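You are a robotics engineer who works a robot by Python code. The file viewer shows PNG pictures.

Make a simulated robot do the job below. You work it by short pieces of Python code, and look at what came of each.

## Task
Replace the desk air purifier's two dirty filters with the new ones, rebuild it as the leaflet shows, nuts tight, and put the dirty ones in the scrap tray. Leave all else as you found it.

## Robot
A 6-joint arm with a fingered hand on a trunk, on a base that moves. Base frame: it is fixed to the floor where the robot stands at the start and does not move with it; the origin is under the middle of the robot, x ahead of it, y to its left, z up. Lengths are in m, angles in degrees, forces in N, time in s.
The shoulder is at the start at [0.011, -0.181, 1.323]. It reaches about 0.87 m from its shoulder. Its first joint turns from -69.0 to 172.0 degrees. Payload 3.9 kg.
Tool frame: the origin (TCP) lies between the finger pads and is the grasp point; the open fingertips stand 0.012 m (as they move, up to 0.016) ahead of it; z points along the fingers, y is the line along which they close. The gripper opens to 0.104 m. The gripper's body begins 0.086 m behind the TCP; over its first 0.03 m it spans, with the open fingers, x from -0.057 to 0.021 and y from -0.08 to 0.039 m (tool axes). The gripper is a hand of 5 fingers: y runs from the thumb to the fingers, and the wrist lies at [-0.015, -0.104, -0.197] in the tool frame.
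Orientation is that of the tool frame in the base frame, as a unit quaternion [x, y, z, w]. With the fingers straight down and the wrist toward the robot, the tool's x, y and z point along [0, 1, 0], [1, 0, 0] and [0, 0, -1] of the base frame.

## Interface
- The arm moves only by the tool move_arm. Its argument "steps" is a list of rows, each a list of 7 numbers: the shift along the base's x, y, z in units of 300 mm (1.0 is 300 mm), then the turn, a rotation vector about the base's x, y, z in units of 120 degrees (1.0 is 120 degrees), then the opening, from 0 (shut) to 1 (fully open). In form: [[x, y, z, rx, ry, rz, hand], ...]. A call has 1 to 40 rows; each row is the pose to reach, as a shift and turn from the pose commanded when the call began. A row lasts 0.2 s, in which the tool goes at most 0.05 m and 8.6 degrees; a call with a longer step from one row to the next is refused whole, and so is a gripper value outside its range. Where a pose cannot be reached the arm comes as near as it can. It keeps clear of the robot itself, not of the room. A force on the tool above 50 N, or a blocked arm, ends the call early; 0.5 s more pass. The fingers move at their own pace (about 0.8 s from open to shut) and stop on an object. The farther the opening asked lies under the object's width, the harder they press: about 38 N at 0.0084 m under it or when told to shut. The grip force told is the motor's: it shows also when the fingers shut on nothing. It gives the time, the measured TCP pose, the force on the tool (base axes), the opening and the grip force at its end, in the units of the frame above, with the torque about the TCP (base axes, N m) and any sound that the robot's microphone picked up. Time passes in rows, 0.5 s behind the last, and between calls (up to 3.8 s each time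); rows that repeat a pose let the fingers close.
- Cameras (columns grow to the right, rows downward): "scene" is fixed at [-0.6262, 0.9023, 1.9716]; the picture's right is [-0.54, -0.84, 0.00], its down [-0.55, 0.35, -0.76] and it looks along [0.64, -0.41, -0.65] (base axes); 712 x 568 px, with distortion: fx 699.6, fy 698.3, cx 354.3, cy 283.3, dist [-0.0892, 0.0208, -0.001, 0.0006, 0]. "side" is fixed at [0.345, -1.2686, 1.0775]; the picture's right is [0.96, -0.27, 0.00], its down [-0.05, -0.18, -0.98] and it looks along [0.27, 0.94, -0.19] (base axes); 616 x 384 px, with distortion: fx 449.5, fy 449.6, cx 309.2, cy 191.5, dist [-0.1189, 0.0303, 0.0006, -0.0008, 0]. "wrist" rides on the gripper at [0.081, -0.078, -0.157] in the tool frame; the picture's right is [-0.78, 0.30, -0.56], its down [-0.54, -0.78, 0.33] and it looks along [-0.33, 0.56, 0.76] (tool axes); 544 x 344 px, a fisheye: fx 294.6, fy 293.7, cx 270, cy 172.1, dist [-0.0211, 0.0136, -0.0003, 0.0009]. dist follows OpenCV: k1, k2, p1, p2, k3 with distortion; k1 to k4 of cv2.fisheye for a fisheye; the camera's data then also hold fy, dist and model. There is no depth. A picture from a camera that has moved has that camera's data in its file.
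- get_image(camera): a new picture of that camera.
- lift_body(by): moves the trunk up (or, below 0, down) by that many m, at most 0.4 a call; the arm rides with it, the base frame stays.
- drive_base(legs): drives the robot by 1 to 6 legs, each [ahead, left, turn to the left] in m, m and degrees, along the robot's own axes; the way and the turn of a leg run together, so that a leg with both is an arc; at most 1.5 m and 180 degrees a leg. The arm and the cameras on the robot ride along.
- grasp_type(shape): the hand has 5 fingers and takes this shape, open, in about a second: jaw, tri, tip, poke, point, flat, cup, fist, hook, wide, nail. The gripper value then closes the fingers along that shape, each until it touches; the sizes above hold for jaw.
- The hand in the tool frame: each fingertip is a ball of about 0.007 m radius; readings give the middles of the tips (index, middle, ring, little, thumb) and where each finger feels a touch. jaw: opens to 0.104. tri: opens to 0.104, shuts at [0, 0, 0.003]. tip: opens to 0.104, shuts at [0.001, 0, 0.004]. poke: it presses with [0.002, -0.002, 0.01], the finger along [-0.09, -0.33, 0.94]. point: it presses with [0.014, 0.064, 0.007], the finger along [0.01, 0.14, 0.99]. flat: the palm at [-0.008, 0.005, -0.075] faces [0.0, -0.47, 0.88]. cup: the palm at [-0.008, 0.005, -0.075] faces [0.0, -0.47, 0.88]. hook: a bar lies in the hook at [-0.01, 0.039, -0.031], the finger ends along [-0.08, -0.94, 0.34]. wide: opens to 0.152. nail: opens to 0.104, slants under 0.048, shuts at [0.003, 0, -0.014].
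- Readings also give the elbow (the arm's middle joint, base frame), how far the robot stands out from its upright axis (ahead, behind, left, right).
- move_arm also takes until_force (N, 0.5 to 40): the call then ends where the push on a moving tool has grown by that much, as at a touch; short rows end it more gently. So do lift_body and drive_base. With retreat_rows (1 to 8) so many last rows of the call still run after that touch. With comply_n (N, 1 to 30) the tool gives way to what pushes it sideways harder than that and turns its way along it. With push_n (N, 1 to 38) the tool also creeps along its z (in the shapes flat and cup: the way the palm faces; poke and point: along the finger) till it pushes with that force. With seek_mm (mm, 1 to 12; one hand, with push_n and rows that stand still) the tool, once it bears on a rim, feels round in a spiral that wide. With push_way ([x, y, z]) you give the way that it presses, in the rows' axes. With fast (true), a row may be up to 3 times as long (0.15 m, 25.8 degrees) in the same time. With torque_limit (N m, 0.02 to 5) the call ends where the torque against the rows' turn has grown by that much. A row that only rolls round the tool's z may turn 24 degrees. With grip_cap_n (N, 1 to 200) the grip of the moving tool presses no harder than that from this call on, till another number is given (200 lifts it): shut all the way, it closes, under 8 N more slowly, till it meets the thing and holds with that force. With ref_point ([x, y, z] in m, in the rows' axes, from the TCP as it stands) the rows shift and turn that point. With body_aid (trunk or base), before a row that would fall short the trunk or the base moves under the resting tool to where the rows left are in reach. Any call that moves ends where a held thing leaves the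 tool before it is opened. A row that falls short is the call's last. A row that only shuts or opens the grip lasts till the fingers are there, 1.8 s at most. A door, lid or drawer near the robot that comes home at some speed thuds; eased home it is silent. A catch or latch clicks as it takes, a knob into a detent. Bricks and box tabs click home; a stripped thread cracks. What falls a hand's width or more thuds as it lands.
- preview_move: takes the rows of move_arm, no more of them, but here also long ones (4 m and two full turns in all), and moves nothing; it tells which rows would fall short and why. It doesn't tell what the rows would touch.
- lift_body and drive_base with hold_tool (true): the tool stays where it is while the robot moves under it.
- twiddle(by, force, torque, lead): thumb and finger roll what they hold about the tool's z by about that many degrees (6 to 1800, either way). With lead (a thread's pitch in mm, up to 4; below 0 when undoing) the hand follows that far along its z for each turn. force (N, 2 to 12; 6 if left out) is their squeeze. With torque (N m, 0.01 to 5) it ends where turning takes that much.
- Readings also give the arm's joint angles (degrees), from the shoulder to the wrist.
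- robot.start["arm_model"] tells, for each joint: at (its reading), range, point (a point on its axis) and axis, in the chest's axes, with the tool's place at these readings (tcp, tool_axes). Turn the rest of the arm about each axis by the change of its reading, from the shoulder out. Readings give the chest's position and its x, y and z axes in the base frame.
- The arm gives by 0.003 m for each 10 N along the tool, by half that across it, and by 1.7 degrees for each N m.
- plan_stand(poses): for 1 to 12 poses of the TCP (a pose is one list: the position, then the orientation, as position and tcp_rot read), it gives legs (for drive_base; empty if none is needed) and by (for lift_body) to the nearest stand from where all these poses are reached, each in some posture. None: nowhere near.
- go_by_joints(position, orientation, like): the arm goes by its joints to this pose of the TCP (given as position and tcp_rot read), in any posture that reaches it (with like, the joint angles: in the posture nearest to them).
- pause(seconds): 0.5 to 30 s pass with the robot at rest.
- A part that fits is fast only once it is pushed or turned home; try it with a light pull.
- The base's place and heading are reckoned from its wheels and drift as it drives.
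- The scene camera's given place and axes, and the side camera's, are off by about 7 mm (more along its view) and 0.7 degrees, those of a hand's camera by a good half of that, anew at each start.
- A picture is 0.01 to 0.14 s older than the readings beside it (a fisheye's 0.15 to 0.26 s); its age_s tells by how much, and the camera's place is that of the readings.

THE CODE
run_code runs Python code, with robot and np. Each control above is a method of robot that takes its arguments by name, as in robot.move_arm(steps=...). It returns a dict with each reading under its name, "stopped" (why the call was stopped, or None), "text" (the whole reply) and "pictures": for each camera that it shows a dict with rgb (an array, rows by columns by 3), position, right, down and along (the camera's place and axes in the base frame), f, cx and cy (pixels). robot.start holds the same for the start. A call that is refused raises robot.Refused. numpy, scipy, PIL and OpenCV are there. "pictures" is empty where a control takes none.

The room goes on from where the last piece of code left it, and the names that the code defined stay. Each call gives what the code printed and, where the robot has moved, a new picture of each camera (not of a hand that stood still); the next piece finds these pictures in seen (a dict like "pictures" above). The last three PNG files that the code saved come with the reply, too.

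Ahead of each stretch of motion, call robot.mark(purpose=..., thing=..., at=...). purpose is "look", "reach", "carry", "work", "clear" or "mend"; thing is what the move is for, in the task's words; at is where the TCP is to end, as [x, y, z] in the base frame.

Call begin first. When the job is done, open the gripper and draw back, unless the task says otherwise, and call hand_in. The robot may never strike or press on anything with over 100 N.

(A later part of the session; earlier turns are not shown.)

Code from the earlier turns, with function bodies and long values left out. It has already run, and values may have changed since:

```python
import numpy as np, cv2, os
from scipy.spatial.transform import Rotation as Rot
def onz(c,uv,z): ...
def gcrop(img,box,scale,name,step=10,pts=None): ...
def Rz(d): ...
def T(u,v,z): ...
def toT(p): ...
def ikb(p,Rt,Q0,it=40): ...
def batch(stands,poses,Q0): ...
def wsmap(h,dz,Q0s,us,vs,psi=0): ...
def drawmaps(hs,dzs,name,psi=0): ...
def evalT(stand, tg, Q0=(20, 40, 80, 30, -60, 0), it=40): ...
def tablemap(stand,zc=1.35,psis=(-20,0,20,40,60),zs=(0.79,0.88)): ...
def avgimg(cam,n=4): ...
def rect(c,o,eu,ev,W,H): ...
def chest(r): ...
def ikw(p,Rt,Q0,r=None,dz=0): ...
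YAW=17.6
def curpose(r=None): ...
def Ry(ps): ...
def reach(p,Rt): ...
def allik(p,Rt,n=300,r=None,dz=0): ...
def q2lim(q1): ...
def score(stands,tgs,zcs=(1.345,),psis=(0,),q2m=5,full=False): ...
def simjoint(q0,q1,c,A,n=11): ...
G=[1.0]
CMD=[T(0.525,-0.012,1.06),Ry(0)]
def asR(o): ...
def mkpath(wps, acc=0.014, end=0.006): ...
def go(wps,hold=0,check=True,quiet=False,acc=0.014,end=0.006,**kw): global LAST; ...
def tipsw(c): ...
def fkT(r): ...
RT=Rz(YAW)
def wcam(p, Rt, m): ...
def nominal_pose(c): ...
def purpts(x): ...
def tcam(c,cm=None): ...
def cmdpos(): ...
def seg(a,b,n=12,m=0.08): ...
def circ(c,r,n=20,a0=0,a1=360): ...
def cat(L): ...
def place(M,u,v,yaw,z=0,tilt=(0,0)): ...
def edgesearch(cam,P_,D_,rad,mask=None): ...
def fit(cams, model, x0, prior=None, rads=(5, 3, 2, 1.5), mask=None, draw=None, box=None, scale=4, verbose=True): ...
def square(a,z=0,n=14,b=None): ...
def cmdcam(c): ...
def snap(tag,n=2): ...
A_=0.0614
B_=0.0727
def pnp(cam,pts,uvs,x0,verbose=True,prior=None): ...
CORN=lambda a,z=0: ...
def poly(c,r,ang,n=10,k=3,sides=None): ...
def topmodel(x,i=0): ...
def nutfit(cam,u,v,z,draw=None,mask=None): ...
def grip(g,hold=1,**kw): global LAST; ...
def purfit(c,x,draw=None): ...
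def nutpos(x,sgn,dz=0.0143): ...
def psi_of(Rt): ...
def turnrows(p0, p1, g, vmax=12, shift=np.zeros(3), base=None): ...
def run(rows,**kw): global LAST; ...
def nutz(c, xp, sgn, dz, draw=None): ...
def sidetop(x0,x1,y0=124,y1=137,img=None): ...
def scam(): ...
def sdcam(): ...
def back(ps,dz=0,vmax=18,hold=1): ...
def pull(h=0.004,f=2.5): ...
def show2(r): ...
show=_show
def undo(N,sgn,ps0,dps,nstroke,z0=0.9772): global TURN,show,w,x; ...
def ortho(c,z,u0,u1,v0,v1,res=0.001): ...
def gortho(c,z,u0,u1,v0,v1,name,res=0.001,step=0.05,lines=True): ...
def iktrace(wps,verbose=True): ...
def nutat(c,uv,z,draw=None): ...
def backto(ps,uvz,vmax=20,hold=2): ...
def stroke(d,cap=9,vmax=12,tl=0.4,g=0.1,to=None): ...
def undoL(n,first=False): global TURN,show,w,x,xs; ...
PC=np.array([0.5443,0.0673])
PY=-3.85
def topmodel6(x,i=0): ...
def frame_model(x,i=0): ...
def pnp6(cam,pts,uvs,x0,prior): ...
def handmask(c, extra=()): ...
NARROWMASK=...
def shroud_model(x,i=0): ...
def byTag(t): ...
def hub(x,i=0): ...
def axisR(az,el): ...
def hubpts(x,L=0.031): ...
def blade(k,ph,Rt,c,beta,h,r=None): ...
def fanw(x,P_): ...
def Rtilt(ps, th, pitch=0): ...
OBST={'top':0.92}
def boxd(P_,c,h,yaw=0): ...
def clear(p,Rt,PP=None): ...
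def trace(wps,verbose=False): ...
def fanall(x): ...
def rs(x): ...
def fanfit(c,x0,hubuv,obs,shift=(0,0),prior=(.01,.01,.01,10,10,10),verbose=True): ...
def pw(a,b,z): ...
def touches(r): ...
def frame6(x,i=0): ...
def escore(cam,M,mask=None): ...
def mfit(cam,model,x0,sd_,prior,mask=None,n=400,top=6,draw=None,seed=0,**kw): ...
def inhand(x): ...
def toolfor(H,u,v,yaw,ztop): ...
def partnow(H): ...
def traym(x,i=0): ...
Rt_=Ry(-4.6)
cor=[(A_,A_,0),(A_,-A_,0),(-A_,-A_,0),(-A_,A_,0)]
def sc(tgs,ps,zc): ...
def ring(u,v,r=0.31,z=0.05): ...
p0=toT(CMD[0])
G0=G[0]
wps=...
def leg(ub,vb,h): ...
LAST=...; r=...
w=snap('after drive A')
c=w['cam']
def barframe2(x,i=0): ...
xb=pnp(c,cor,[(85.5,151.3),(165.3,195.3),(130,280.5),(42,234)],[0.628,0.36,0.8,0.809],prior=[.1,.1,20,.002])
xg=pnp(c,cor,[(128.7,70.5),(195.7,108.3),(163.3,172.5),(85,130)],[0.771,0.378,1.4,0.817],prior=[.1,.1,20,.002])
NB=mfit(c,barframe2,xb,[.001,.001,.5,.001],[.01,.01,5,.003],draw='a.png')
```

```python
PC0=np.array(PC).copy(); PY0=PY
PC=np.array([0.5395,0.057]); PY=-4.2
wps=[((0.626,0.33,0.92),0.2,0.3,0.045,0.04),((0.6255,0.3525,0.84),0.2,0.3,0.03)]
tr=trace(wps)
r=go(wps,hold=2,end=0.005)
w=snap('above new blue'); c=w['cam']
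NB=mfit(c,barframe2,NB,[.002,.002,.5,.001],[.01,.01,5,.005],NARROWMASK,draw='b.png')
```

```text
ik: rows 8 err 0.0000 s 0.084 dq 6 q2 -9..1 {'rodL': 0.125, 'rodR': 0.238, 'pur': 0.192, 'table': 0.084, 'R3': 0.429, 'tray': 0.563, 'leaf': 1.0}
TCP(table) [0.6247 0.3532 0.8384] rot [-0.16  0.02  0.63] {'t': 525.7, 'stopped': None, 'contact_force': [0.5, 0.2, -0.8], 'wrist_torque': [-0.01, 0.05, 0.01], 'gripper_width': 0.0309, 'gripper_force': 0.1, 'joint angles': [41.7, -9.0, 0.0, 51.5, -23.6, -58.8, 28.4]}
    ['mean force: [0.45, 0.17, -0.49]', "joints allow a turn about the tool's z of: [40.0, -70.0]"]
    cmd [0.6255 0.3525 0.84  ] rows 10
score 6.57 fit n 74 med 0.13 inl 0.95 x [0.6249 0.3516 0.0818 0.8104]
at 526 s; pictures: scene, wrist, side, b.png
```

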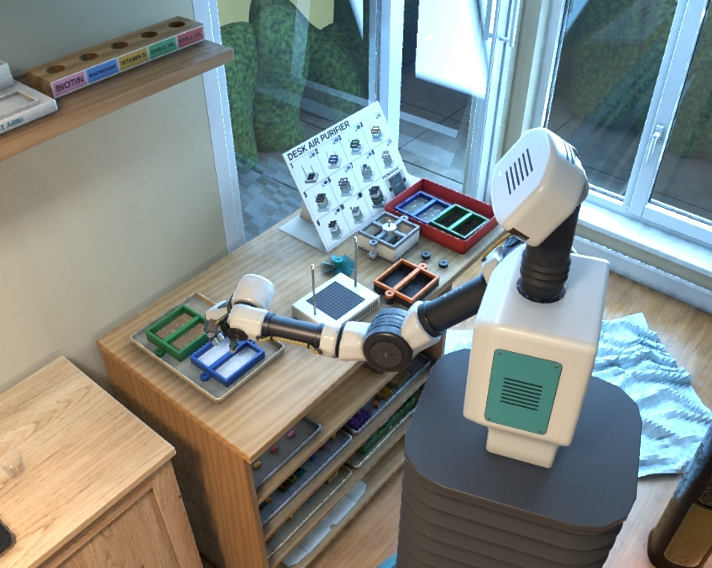

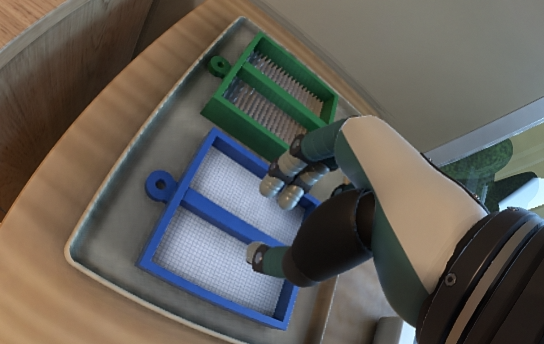

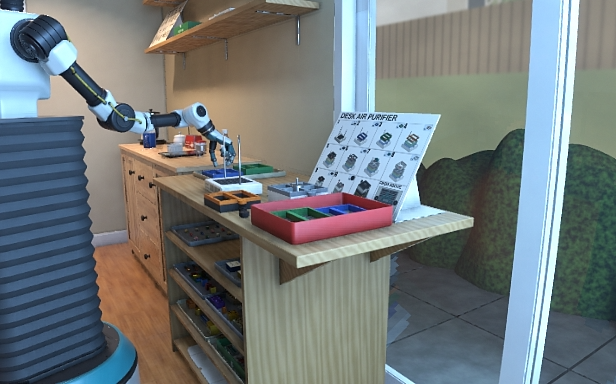

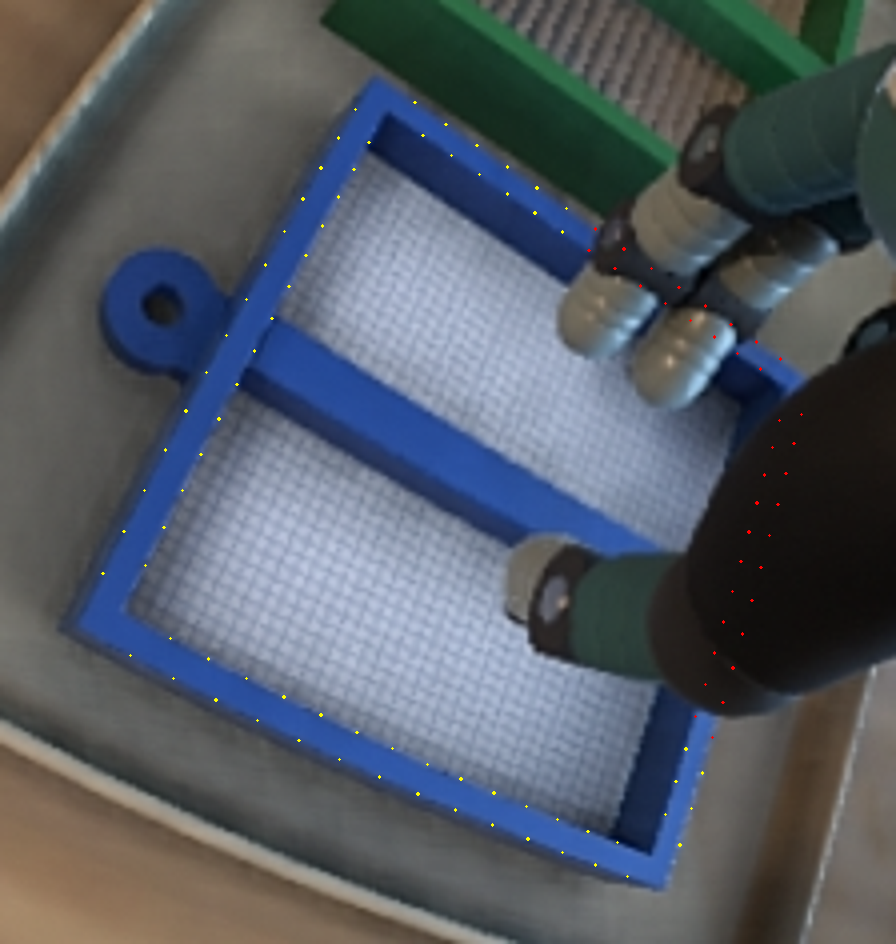

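```python
tg=(0.6252,0.3545,0.8065); Rb=Ry(-0.1)
r=go([(tg,Rb,0.28,0.012)],hold=0,end=0.004,until_force=3)
if r and r['stopped'] is None:
    r=grip(0.0,2,grip_cap_n=14); print(touches(r))
    w=snap('new blue gripped')
    xl=mfit(w['cam'],frame6,[*NB,0,0],[.001,.001,.5,.001,.5,.5],[.01,.01,5,.01,5,5],NARROWMASK,n=500,draw='b.png')
    H=inhand(xl); print('rel',xl[[0,1,3]]-toT(CMD[0]))
```

```text
TCP(table) [0.6239 0.3558 0.8059] rot [ 0.02  0.16 -0.03] {'t': 527.4, 'stopped': None, 'contact_force': [0.3, -0.6, 0.2], 'wrist_torque': [-0.02, 0.05, 0.01], 'gripper_width': 0.0293, 'gripper_force': 0.1, 'joint angles': [42.3, -8.7, 0.0, 44.3, -25.3, -52.9, 32.2]}
    ["joints allow a turn about the tool's z of: [30.0, -60.0]"]
    cmd [0.6252 0.3545 0.8065] rows 4
TCP(table) [0.6241 0.3557 0.8061] rot [ 0.02  0.16 -0.03] {'t': 529.0, 'stopped': None, 'contact_force': [-0.2, -1.0, 0.2], 'wrist_torque': [0.02, 0.01, 0.0], 'gripper_width': 0.0071, 'gripper_force': 14.2, 'joint angles': [42.2, -8.7, 0.0, 44.3, -25.3, -52.9, 32.2]}
    ['mean force: [0.15, -0.16, 0.19]', 'touch: [[0.0091, 0.0063, 0.0037], [-0.0089, 0.0067, 0.0039], -, -, [0.0005, -0.0048, 0.0026]]', "joints allow a turn about the tool's z of: [30.0, -60.0]"]
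   tips [[0.0088, 0.0121, 0.0039], [-0.0091, 0.0115, 0.0041], [-0.0254, -0.0065, -0.0597], [-0.0358, -0.008, -0.0643], [0.0001, -0.0118, 0.0024]]
[('I', [0.6315, 0.3636, 0.8028], 'ball z 0.8026'), ('M', [0.6319, 0.3456, 0.8026], 'ball z 0.8024'), ('T', [0.6204, 0.355, 0.8039], 'ball z 0.8041')]
score 6.53 fit n 73 med 0.15 inl 0.93 x [ 0.6246  0.352  -0.2525  0.8093  0.3536  0.5037]
rel [-0.0006 -0.0025  0.0028]
at 529 s; pictures: scene, wrist, side, b.png
```

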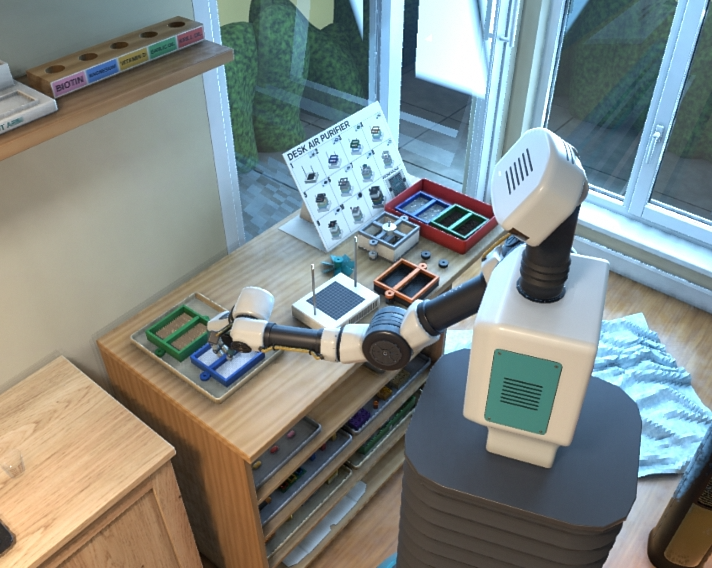

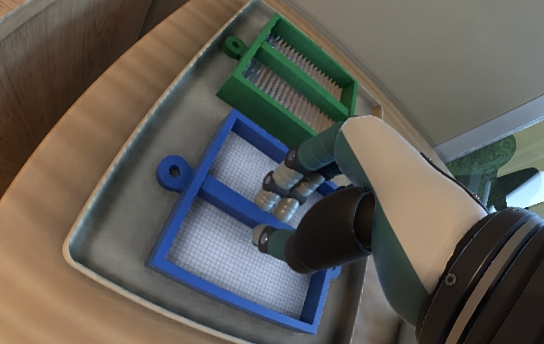

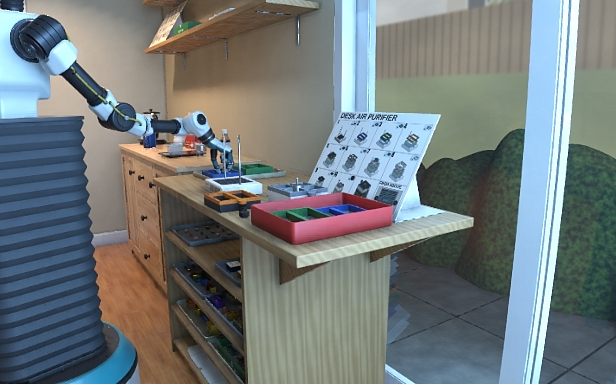

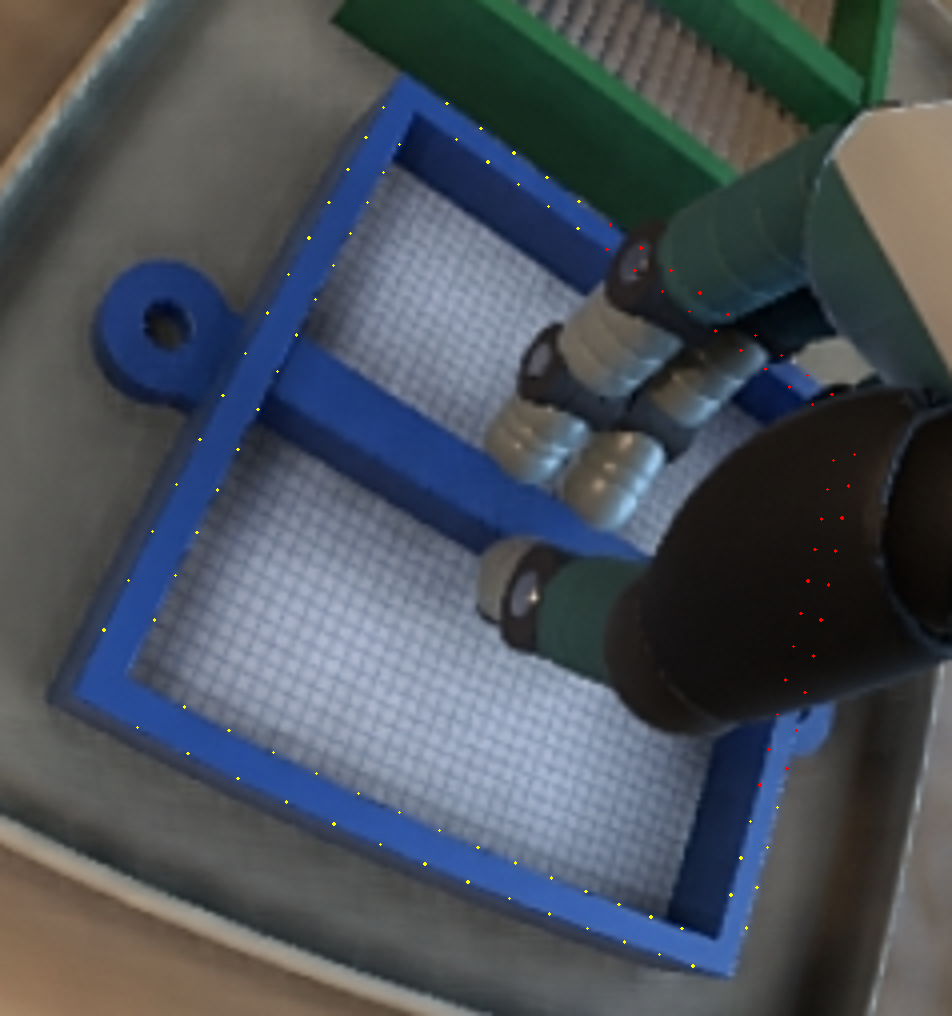

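```python
cb=byTag('blue lifted')['cam']; ca=byTag('above blue')['cam']; cd=byTag('after drive A')['cam']
gcrop(cb['rgb'],(85,150,245,335),5,'a.png',10)
gcrop(cd['rgb'],(205,270,345,344),7,'b.png',10)
gcrop(ca['rgb'],(95,45,325,344),3.5,'c.png',10)
```

```text
at 529 s; pictures: a.png, b.png, c.png
```

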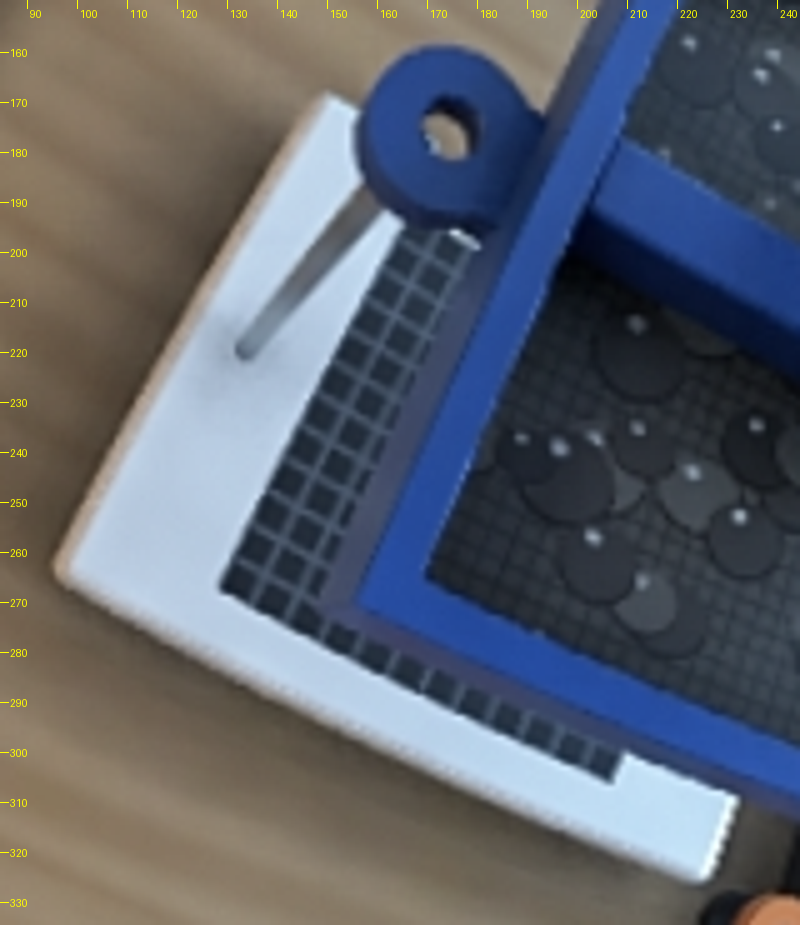

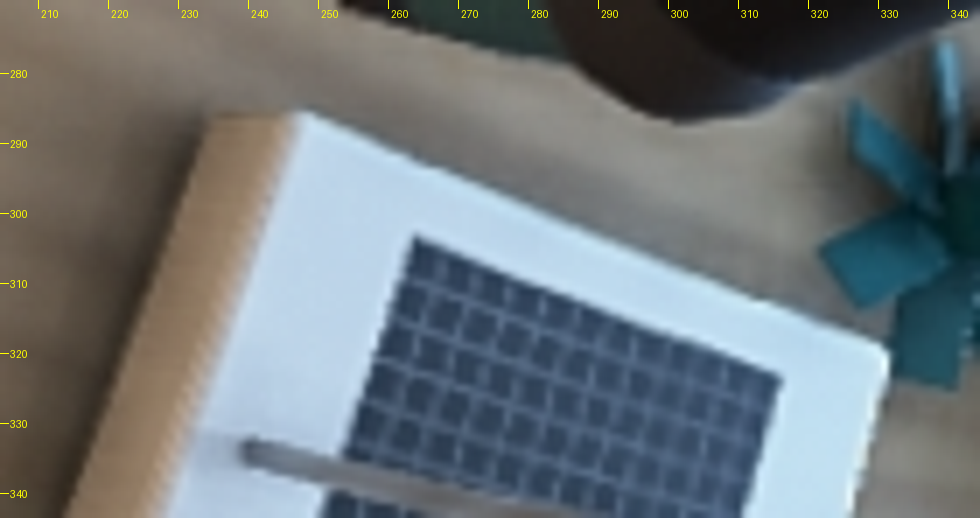

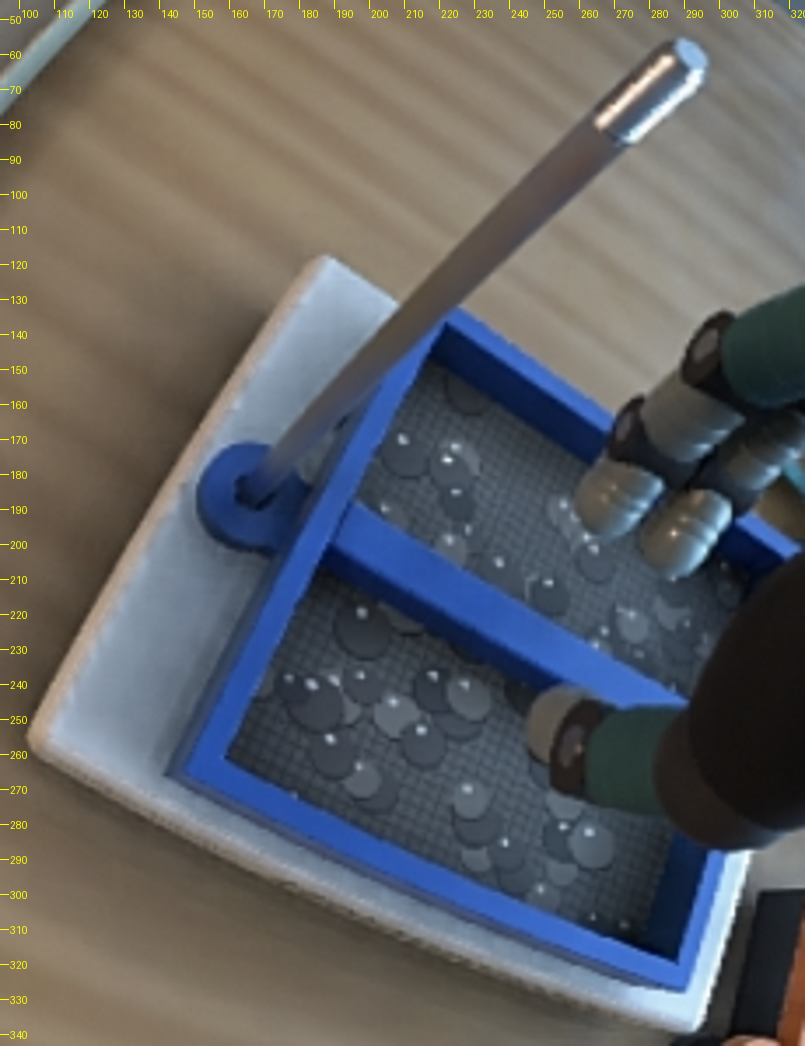

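```python
print(toT(onz(cb,np.array([(128,267.3),(207,306.3),(133.3,219.8)]),0.82)).round(4))
print(toT(onz(cd,np.array([(263.5,303),(316.5,323.3),(240,334.3)]),0.82)).round(4))
def rodsil(cam,pos,z0,z1,r,n=12):
    p=T(pos[0],pos[1],0); d=p-cam['position']; d[2]=0; d/=np.linalg.norm(d); s_=np.array([-d[1],d[0],0])
    Z=np.linspace(z0,z1,n)[:,None]*[0,0,1.]
    return np.r_[p+r*s_+Z,p-r*s_+Z],np.tile([0,0,1.],(2*n,1))
def basemodel(cam,x,g,r,z1=0.92,grid=True):
    L=[rodsil(cam,nutpos([x[0],x[1],x[2],0],1),x[3]+0.006,z1,r)]
    if grid: L.append(place(cat([seg((-g,g,0),(0.9*g,g,0),20),seg((-g,g,0),(-g,-g,0),24),seg((-g,-g,0),(-0.75*g,-g,0),4)]),x[0],x[1],x[2],x[3]))
    return cat(L)
xc=fit(cb,lambda x,i:basemodel(cb,[x[0],x[1],x[2],0.82],x[3],x[4]),[0.5445,0.066,-3.6,0.053,0.0025],prior=[.01,.01,3,.01,.001],rads=(3,2,1.2),draw='a.png',scale=6)
```

```text
[[0.4948 0.1222 0.82  ]
 [0.4879 0.0142 0.82  ]
 [0.5494 0.1387 0.82  ]]
[[ 0.5979  0.1069  0.82  ]
 [ 0.5897 -0.0008  0.82  ]
 [ 0.5448  0.1301  0.82  ]]
fit n 71 med 0.09 inl 0.96 x [ 0.5449  0.0656 -3.5528  0.0536  0.0027]
at 529 s; pictures: a.png
```

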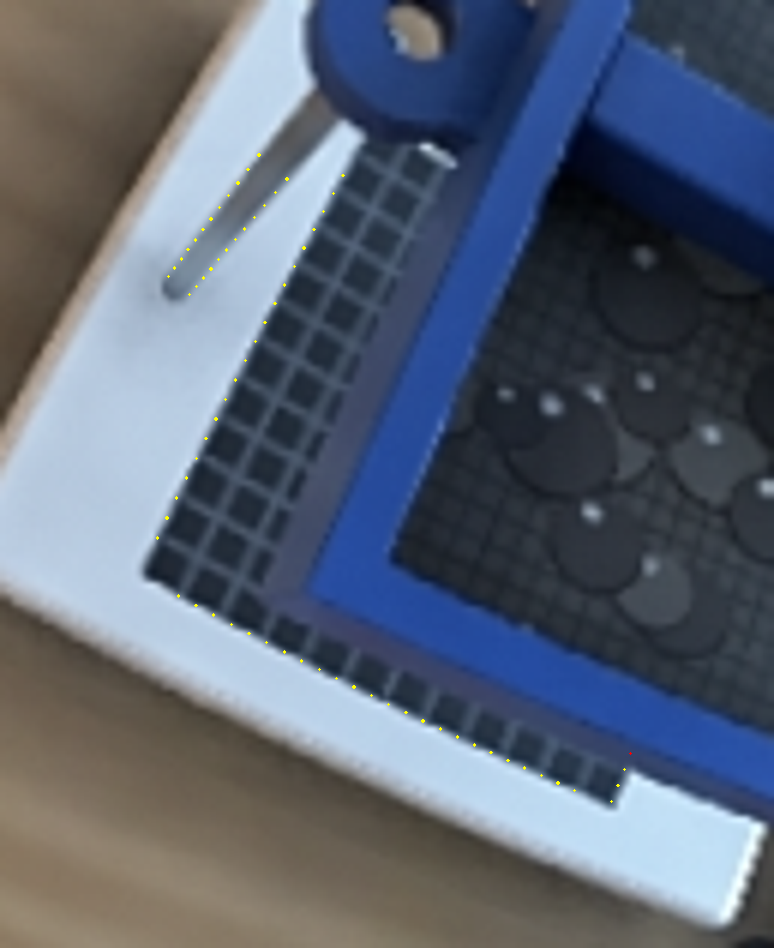

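```python
PC=np.array([0.5397,0.0573]); PY=-4.3
robot.mark(purpose='carry',thing='new blue filter',at=list(T(0.540,0.060,0.839)))
pt,Rt_=toolfor(H,*PC,PY,0.978+0.022+0.011); Rt_=Ry(PY+0.15)
wps=[((tg[0],tg[1],0.85),Rb,0,0.02,0.02),((0.61,0.29,0.99),-1,0,0.04,0.04),((0.58,0.19,1.016),-2.5,0,0.04,0.03),((pt[0],pt[1]+0.01,1.012),Rt_,0,0.035,0.005),(pt,Rt_,0,0.008)]
tr=trace(wps,True)
```

```text
[0.625 0.354 0.821] [ 42.  -8.  47. -24. -55.  31.] 0.076 table 0.065
[0.625 0.354 0.843] [ 42.  -9.  51. -23. -59.  29.] 0.085 table 0.087
[0.623 0.343 0.875] [ 41.  -8.  59. -22. -66.  26.] 0.098 table 0.119
[0.619 0.327 0.911] [ 41.  -7.  67. -20. -73.  23.] 0.111 rodL 0.146
[0.615 0.31  0.947] [ 41.  -6.  74. -18. -79.  20.] 0.12 rodL 0.138
[0.609 0.289 0.98 ] [ 42.  -4.  80. -16. -86.  18.] 0.127 rodL 0.128
[0.6   0.256 0.999] [ 41.  -0.  87. -12. -91.  17.] 0.128 rodL 0.107
[0.589 0.219 1.009] [ 39.   5.  93.  -8. -95.  16.] 0.121 rodL 0.087
[0.577 0.182 1.015] [ 36.  11.  98.  -2. -98.  17.] 0.11 rodL 0.076
[0.566 0.149 1.015] [ 32.  17. 103.   4. -99.  20.] 0.098 rodL 0.073
[0.556 0.116 1.014] [ 28.  25. 107.  11. -99.  23.] 0.086 rodL 0.081
[0.546 0.085 1.013] [ 24.  33. 110.  19. -97.  28.] 0.074 rodR 0.082
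[0.541 0.068 1.011] [ 21.  38. 111.  23. -94.  31.] 0.067 rodR 0.071
[0.541 0.06  1.008] [ 19.  40. 111.  25. -93.  32.] 0.065 rodR 0.065
ik: rows 14 err 0.0000 s 0.065 dq 8 q2 -9..40 {'rodL': 0.073, 'rodR': 0.065, 'pur': 0.188, 'table': 0.065, 'R3': 0.278, 'tray': 0.383, 'leaf': 1.0}
at 529 s; pictures: none, as the robot has not moved
```

```python
r=go(wps,hold=2,end=0.004)
print(touches(r))
w=snap('new blue hover',3); c=w['cam']
xl=mfit(c,frame6,partnow(H),[.001,.001,.5,.001,1,1],[.01,.01,5,.01,5,5],NARROWMASK,n=600,draw='b.png'); H=inhand(xl)
xc=fit(c,lambda x,i:basemodel(c,[x[0],x[1],x[2],0.82],0.0538,0.0027),[*PC,PY],prior=[.01,.01,3],rads=(3,2,1.2),draw='a.png',scale=6)
def ears(x,h):
    Rm=Rz(x[2])@Rot.from_rotvec([x[4],x[5],0],degrees=True).as_matrix()
    return np.array([Rm@[0,s_*B_,-h]+[x[0],x[1],x[3]] for s_ in (1,-1)])
def rods(x): return np.array([nutpos([x[0],x[1],x[2],0],s_)[:2] for s_ in (1,-1)])
print('ear-rod mm',((ears(xl,0.022)[:,:2]-rods(xc))*1000).round(1),ears(xl,0.022)[:,2])
```

```text
TCP(table) [0.54   0.0598 1.0086] rot [ 0.    0.   -3.88] {'t': 532.7, 'stopped': None, 'contact_force': [-0.5, -0.5, -0.7], 'wrist_torque': [-0.02, -0.01, 0.0], 'gripper_width': 0.0066, 'gripper_force': 14.0, 'joint angles': [19.8, 39.4, 0.0, 112.0, 24.2, -94.2, 31.6]}
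    ['mean force: [-0.07, -0.23, -0.69]', 'touch: [[0.0093, 0.0059, 0.0039], [-0.0099, 0.005, 0.0042], -, -, [0.0002, -0.0063, 0.0023]]', "joints allow a turn about the tool's z of: [60.0, -100.0]"]
    cmd [0.5405 0.0597 1.0081] rows 17
[('I', [0.5471, 0.0686, 1.0042], 'ball z 1.0042'), ('M', [0.5448, 0.0495, 1.0039], 'ball z 1.0042'), ('T', [0.5342, 0.0604, 1.0058], 'ball z 1.0057')]
score 6.66 fit n 72 med 0.11 inl 0.97 x [ 0.54    0.0565 -5.1744  1.0102 -0.327   0.8456]
fit n 71 med 0.06 inl 1.0 x [ 0.5427  0.0578 -4.2095]
ear-rod mm [[-1.8 -1.5]
 [-4.3 -1.3]] [0.9877 0.9886]
at 533 s; pictures: scene, wrist, side, b.png, a.png
```

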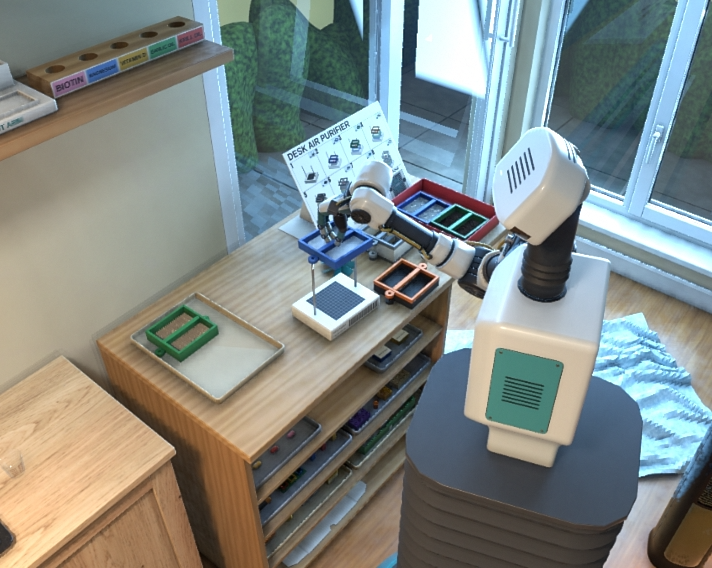

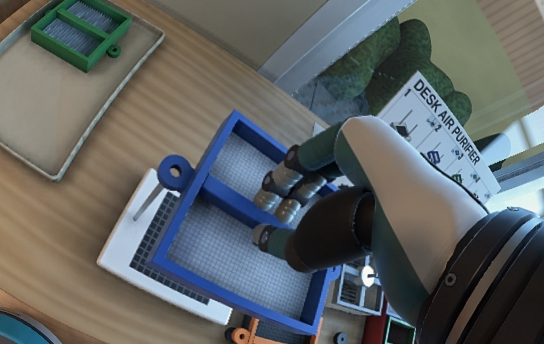

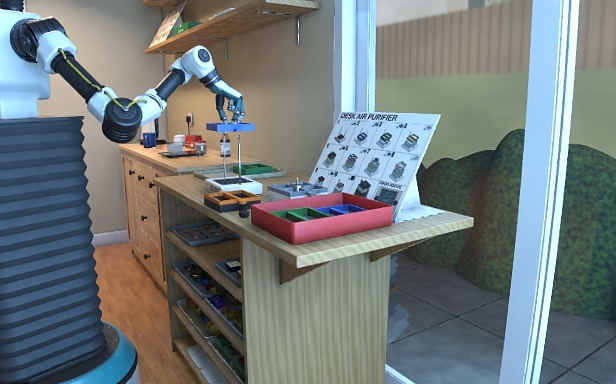

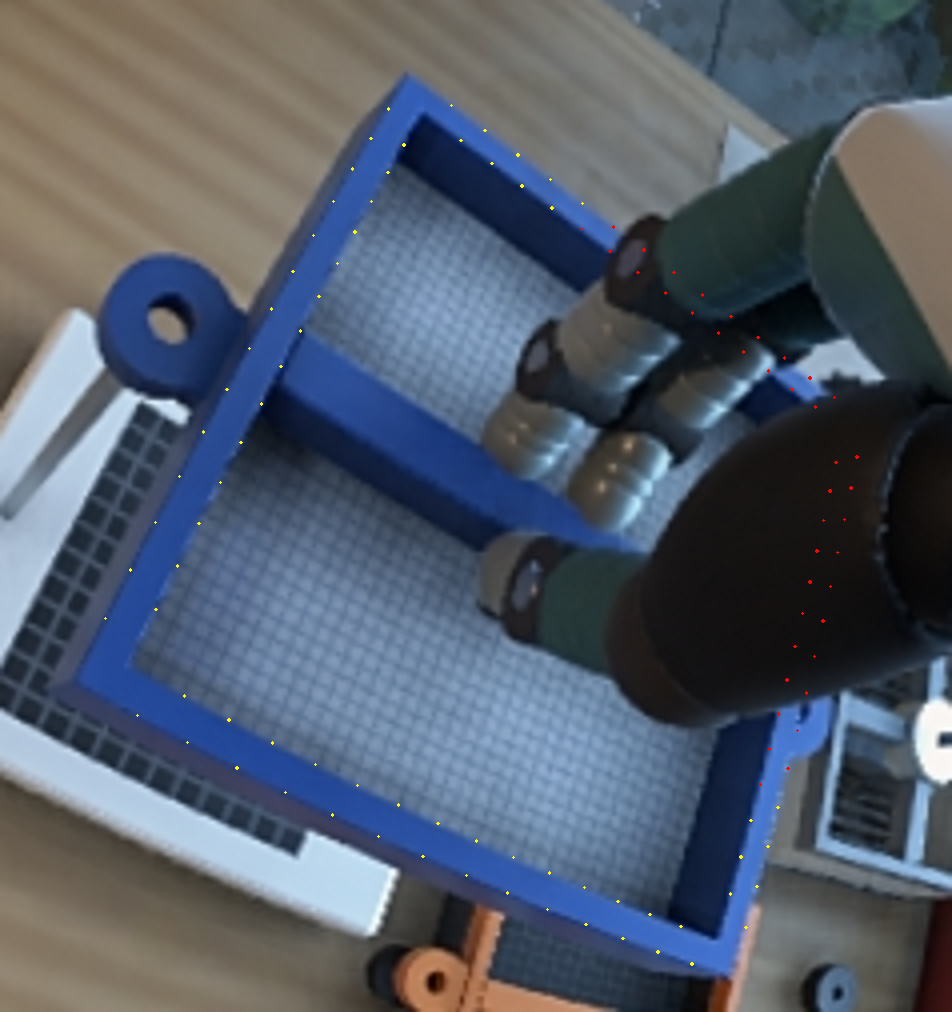

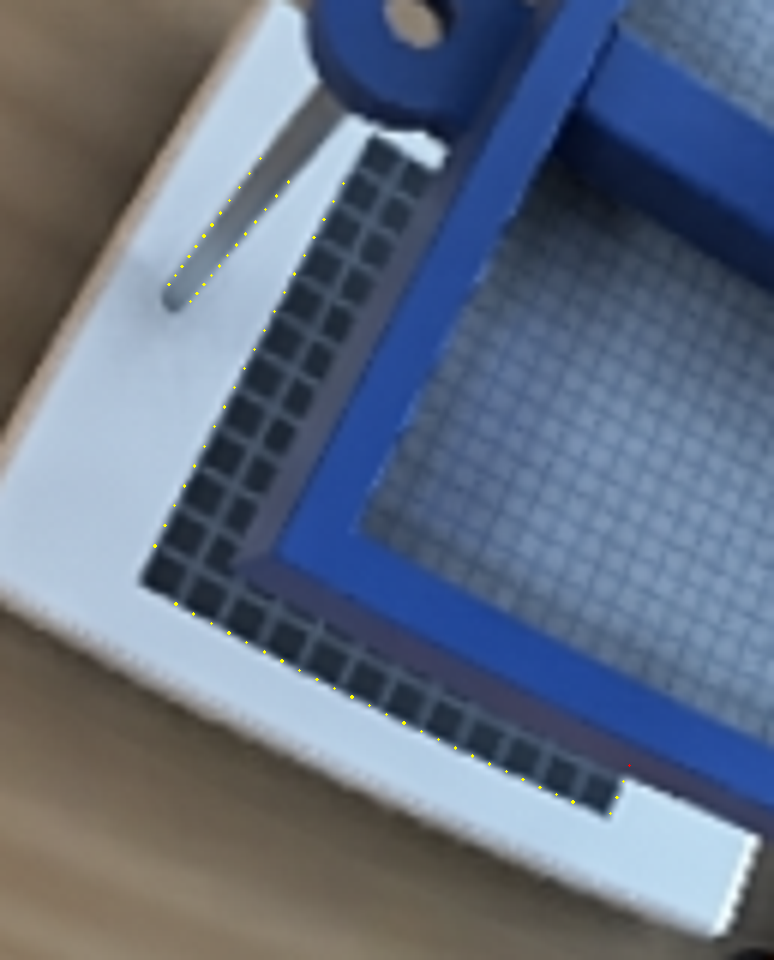

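```python
def aligned(xl,xc,h,zb,level=False):
    # tool pose that puts the ear holes (h under the top) over the rods, their mean height at zb
    Hh=inhand(xl)
    if level: Rt=RT@Rz(xc[2])@Hh[1].T
    else: Rt=Rz(xc[2]-xl[2])@CMD[1]
    mid=Hh[0]+Hh[1]@[0,0,-h]
    return tuple(toT(T(xc[0],xc[1],zb)-Rt@mid)),Rt
def measure(tag,h,mask,base,sdv=(.001,.001,.5,.001,1,1),n=600):
    global H,w,c,xl,xc
    w=snap(tag,3); c=w['cam']
    xl=mfit(c,frame6,partnow(H),sdv,[.01,.01,5,.01,5,5],mask,n=n,draw='b.png'); H=inhand(xl)
    xc=fit(c,base,xc,prior=[.01,.01,3],rads=(2.5,1.5,1.2),draw='a.png',scale=6)
    print('ear-rod mm',((ears(xl,h)[:,:2]-rods(xc))*1000).round(1).tolist(),ears(xl,h)[:,2])
pt,Rt_=aligned(xl,xc,0.022,0.983,level=True)
r=go([(pt,Rt_,0,0.004)],hold=2,end=0.003)
measure('new blue hover2',0.022,NARROWMASK,lambda x,i:basemodel(c,[x[0],x[1],x[2],0.82],0.0538,0.0027))
```

```text
TCP(table) [0.5423 0.0605 1.0027] rot [ 0.13 -0.76 -3.22] {'t': 533.5, 'stopped': None, 'contact_force': [-0.2, 0.1, -1.1], 'wrist_torque': [-0.01, 0.04, 0.04], 'gripper_width': 0.0066, 'gripper_force': 13.9, 'joint angles': [19.0, 39.2, 0.0, 111.5, 23.9, -92.2, 31.1]}
    ['mean force: [-0.32, -0.01, -0.7]', 'touch: [[0.0091, 0.0063, 0.0041], [-0.01, 0.0062, 0.0037], -, -, [0.0004, -0.0061, 0.0035]]', "joints allow a turn about the tool's z of: [60.0, -100.0]"]
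    cmd [0.5432 0.0611 1.003 ] rows 4
score 6.67 fit n 72 med 0.12 inl 0.97 x [ 0.5429  0.0578 -4.6256  1.0046 -1.023  -0.5427]
fit n 72 med 0.1 inl 1.0 x [ 0.5426  0.0579 -4.0487]
ear-rod mm [[1.1, -0.6], [-0.3, -0.4]] [0.9813 0.9839]
at 534 s; pictures: scene, wrist, side, b.png, a.png
```

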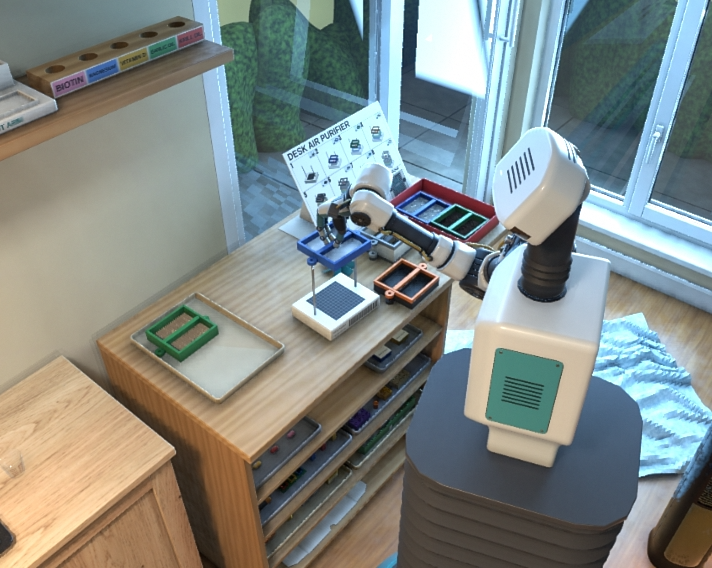

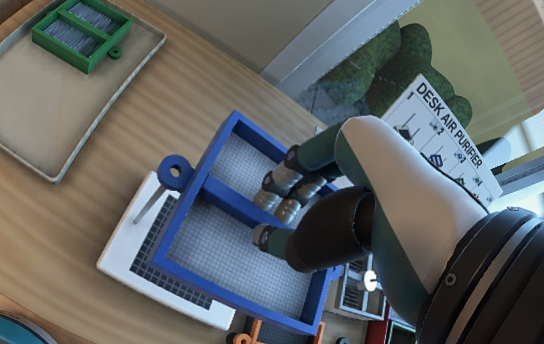

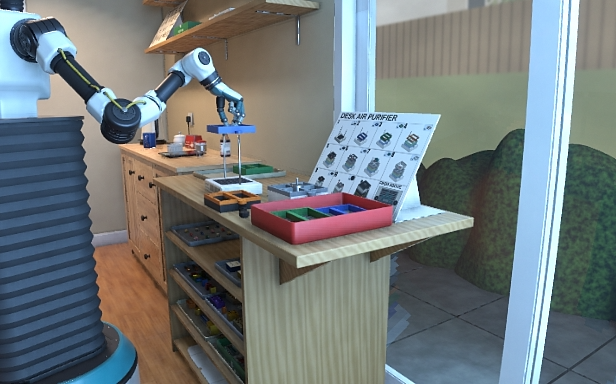

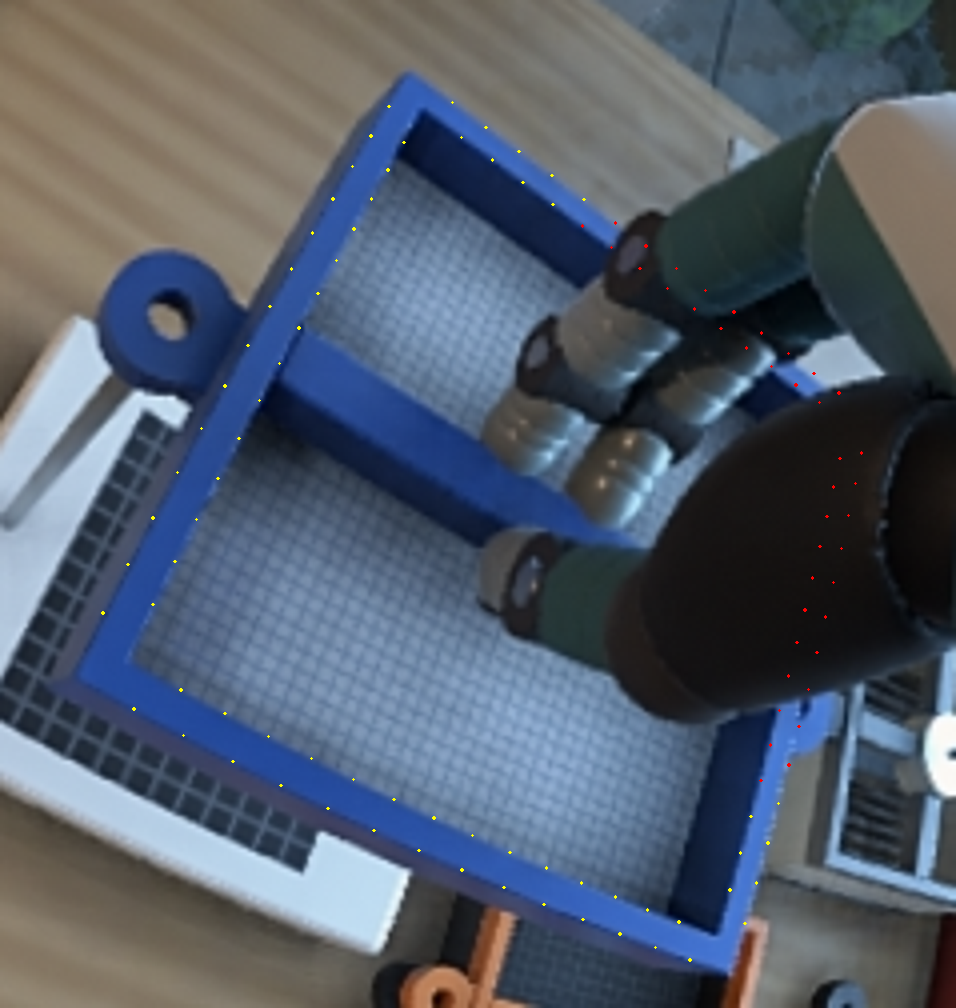

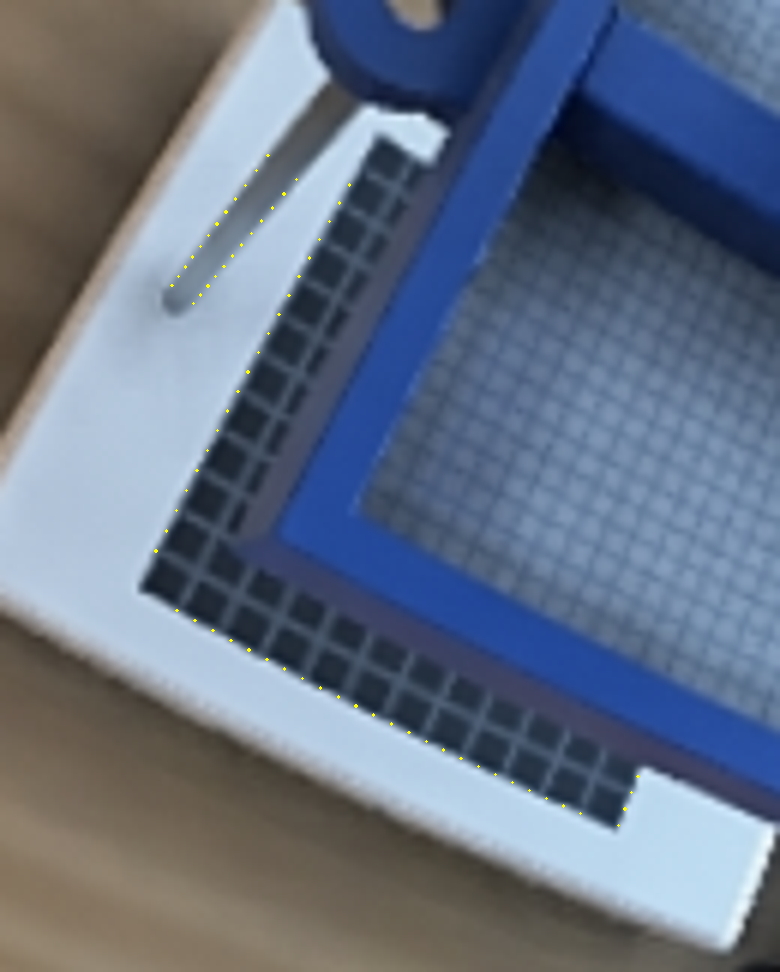

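```python
PC=xc[:2].copy(); PY=xc[2]
pa,Ra_=aligned(xl,xc,0.022,0.980); pb,_=aligned(xl,xc,0.022,0.966); pc_,_=aligned(xl,xc,0.022,0.828); pd_,_=aligned(xl,xc,0.022,0.814)
wps=[(pa,Ra_,0,0.002,0.0005),(pb,Ra_,0,0.003,0.002),(pc_,Ra_,0,0.02,0.003),(pd_,Ra_,0,0.0025)]
tr=trace(wps)
r=go(wps,until_force=4,end=0.0025)
print(touches(r),partnow(H))
```

```text
ik: rows 19 err 0.0000 s 0.067 dq 3 q2 28..40 {'rodL': 0.041, 'rodR': 0.013, 'pur': 0.042, 'table': 0.078, 'R3': 0.183, 'tray': 0.338, 'leaf': 1.0}
TCP(table) [0.5426 0.0615 0.9803] rot [ 0.22 -0.69 -2.65] {'t': 535.9, 'stopped': "stopped in row 8: the force on the tool changed by as much as was asked; the commanded pose now lies on the row's line, as far along as the tool got", 'contact_force': [0.5, -0.6, -0.4], 'wrist_torque': [0.03, -0.01, 0.0], 'gripper_width': 0.0066, 'gripper_force': 14.3, 'joint angles': [16.7, 38.1, 0.0, 110.4, 22.6, -89.0, 30.5]}
    ['touch: [[0.009, 0.0063, 0.0039], [-0.01, 0.0059, 0.004], -, -, [-0.0004, -0.0061, 0.0037]]', "joints allow a turn about the tool's z of: [70.0, -100.0]", "stopped in row 8: the force on the tool changed by as much as was asked; the commanded pose now lies on the row's line, as far along as the tool got"]
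    cmd [0.5428 0.0615 0.9813] rows 19
[('I', [0.5495, 0.0702, 0.9776], 'ball z 0.9777'), ('M', [0.5483, 0.0512, 0.9774], 'ball z 0.9775'), ('T', [0.5367, 0.0614, 0.9775], 'ball z 0.9788')] [ 0.5425  0.0582 -4.0487  0.9829 -1.023  -0.5427]
at 536 s; pictures: scene, wrist, side
```

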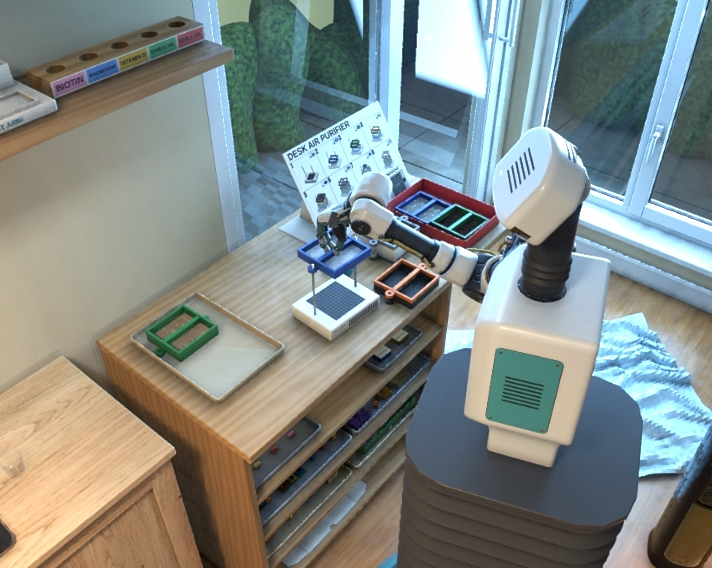

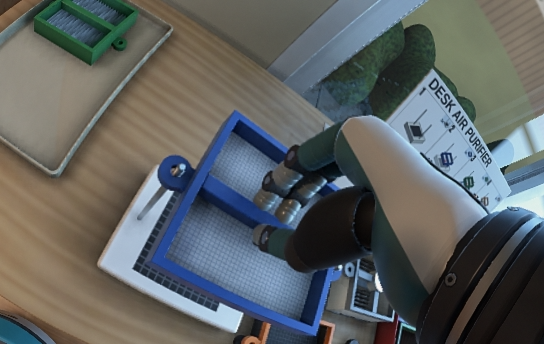

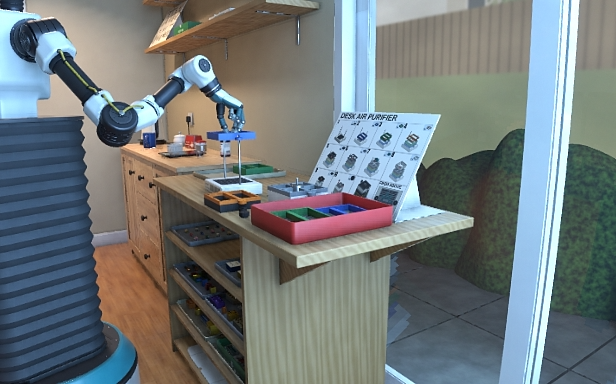

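```python
measure('new blue on',0.022,NARROWMASK,lambda x,i:basemodel(c,[x[0],x[1],x[2],0.82],0.0538,0.0027,z1=0.90))
gcrop(w['rgb'],(130,100,380,344),4,'c.png',20)
```

```text
score 6.72 fit n 72 med 0.11 inl 0.93 x [ 0.5422  0.0582 -4.0108  0.9835 -0.3975 -0.0371]
fit n 72 med 0.12 inl 1.0 x [ 0.5425  0.0573 -4.052 ]
ear-rod mm [[-0.3, 0.7], [-0.2, 0.7]] [0.961 0.962]
at 536 s; pictures: b.png, a.png, c.png
```

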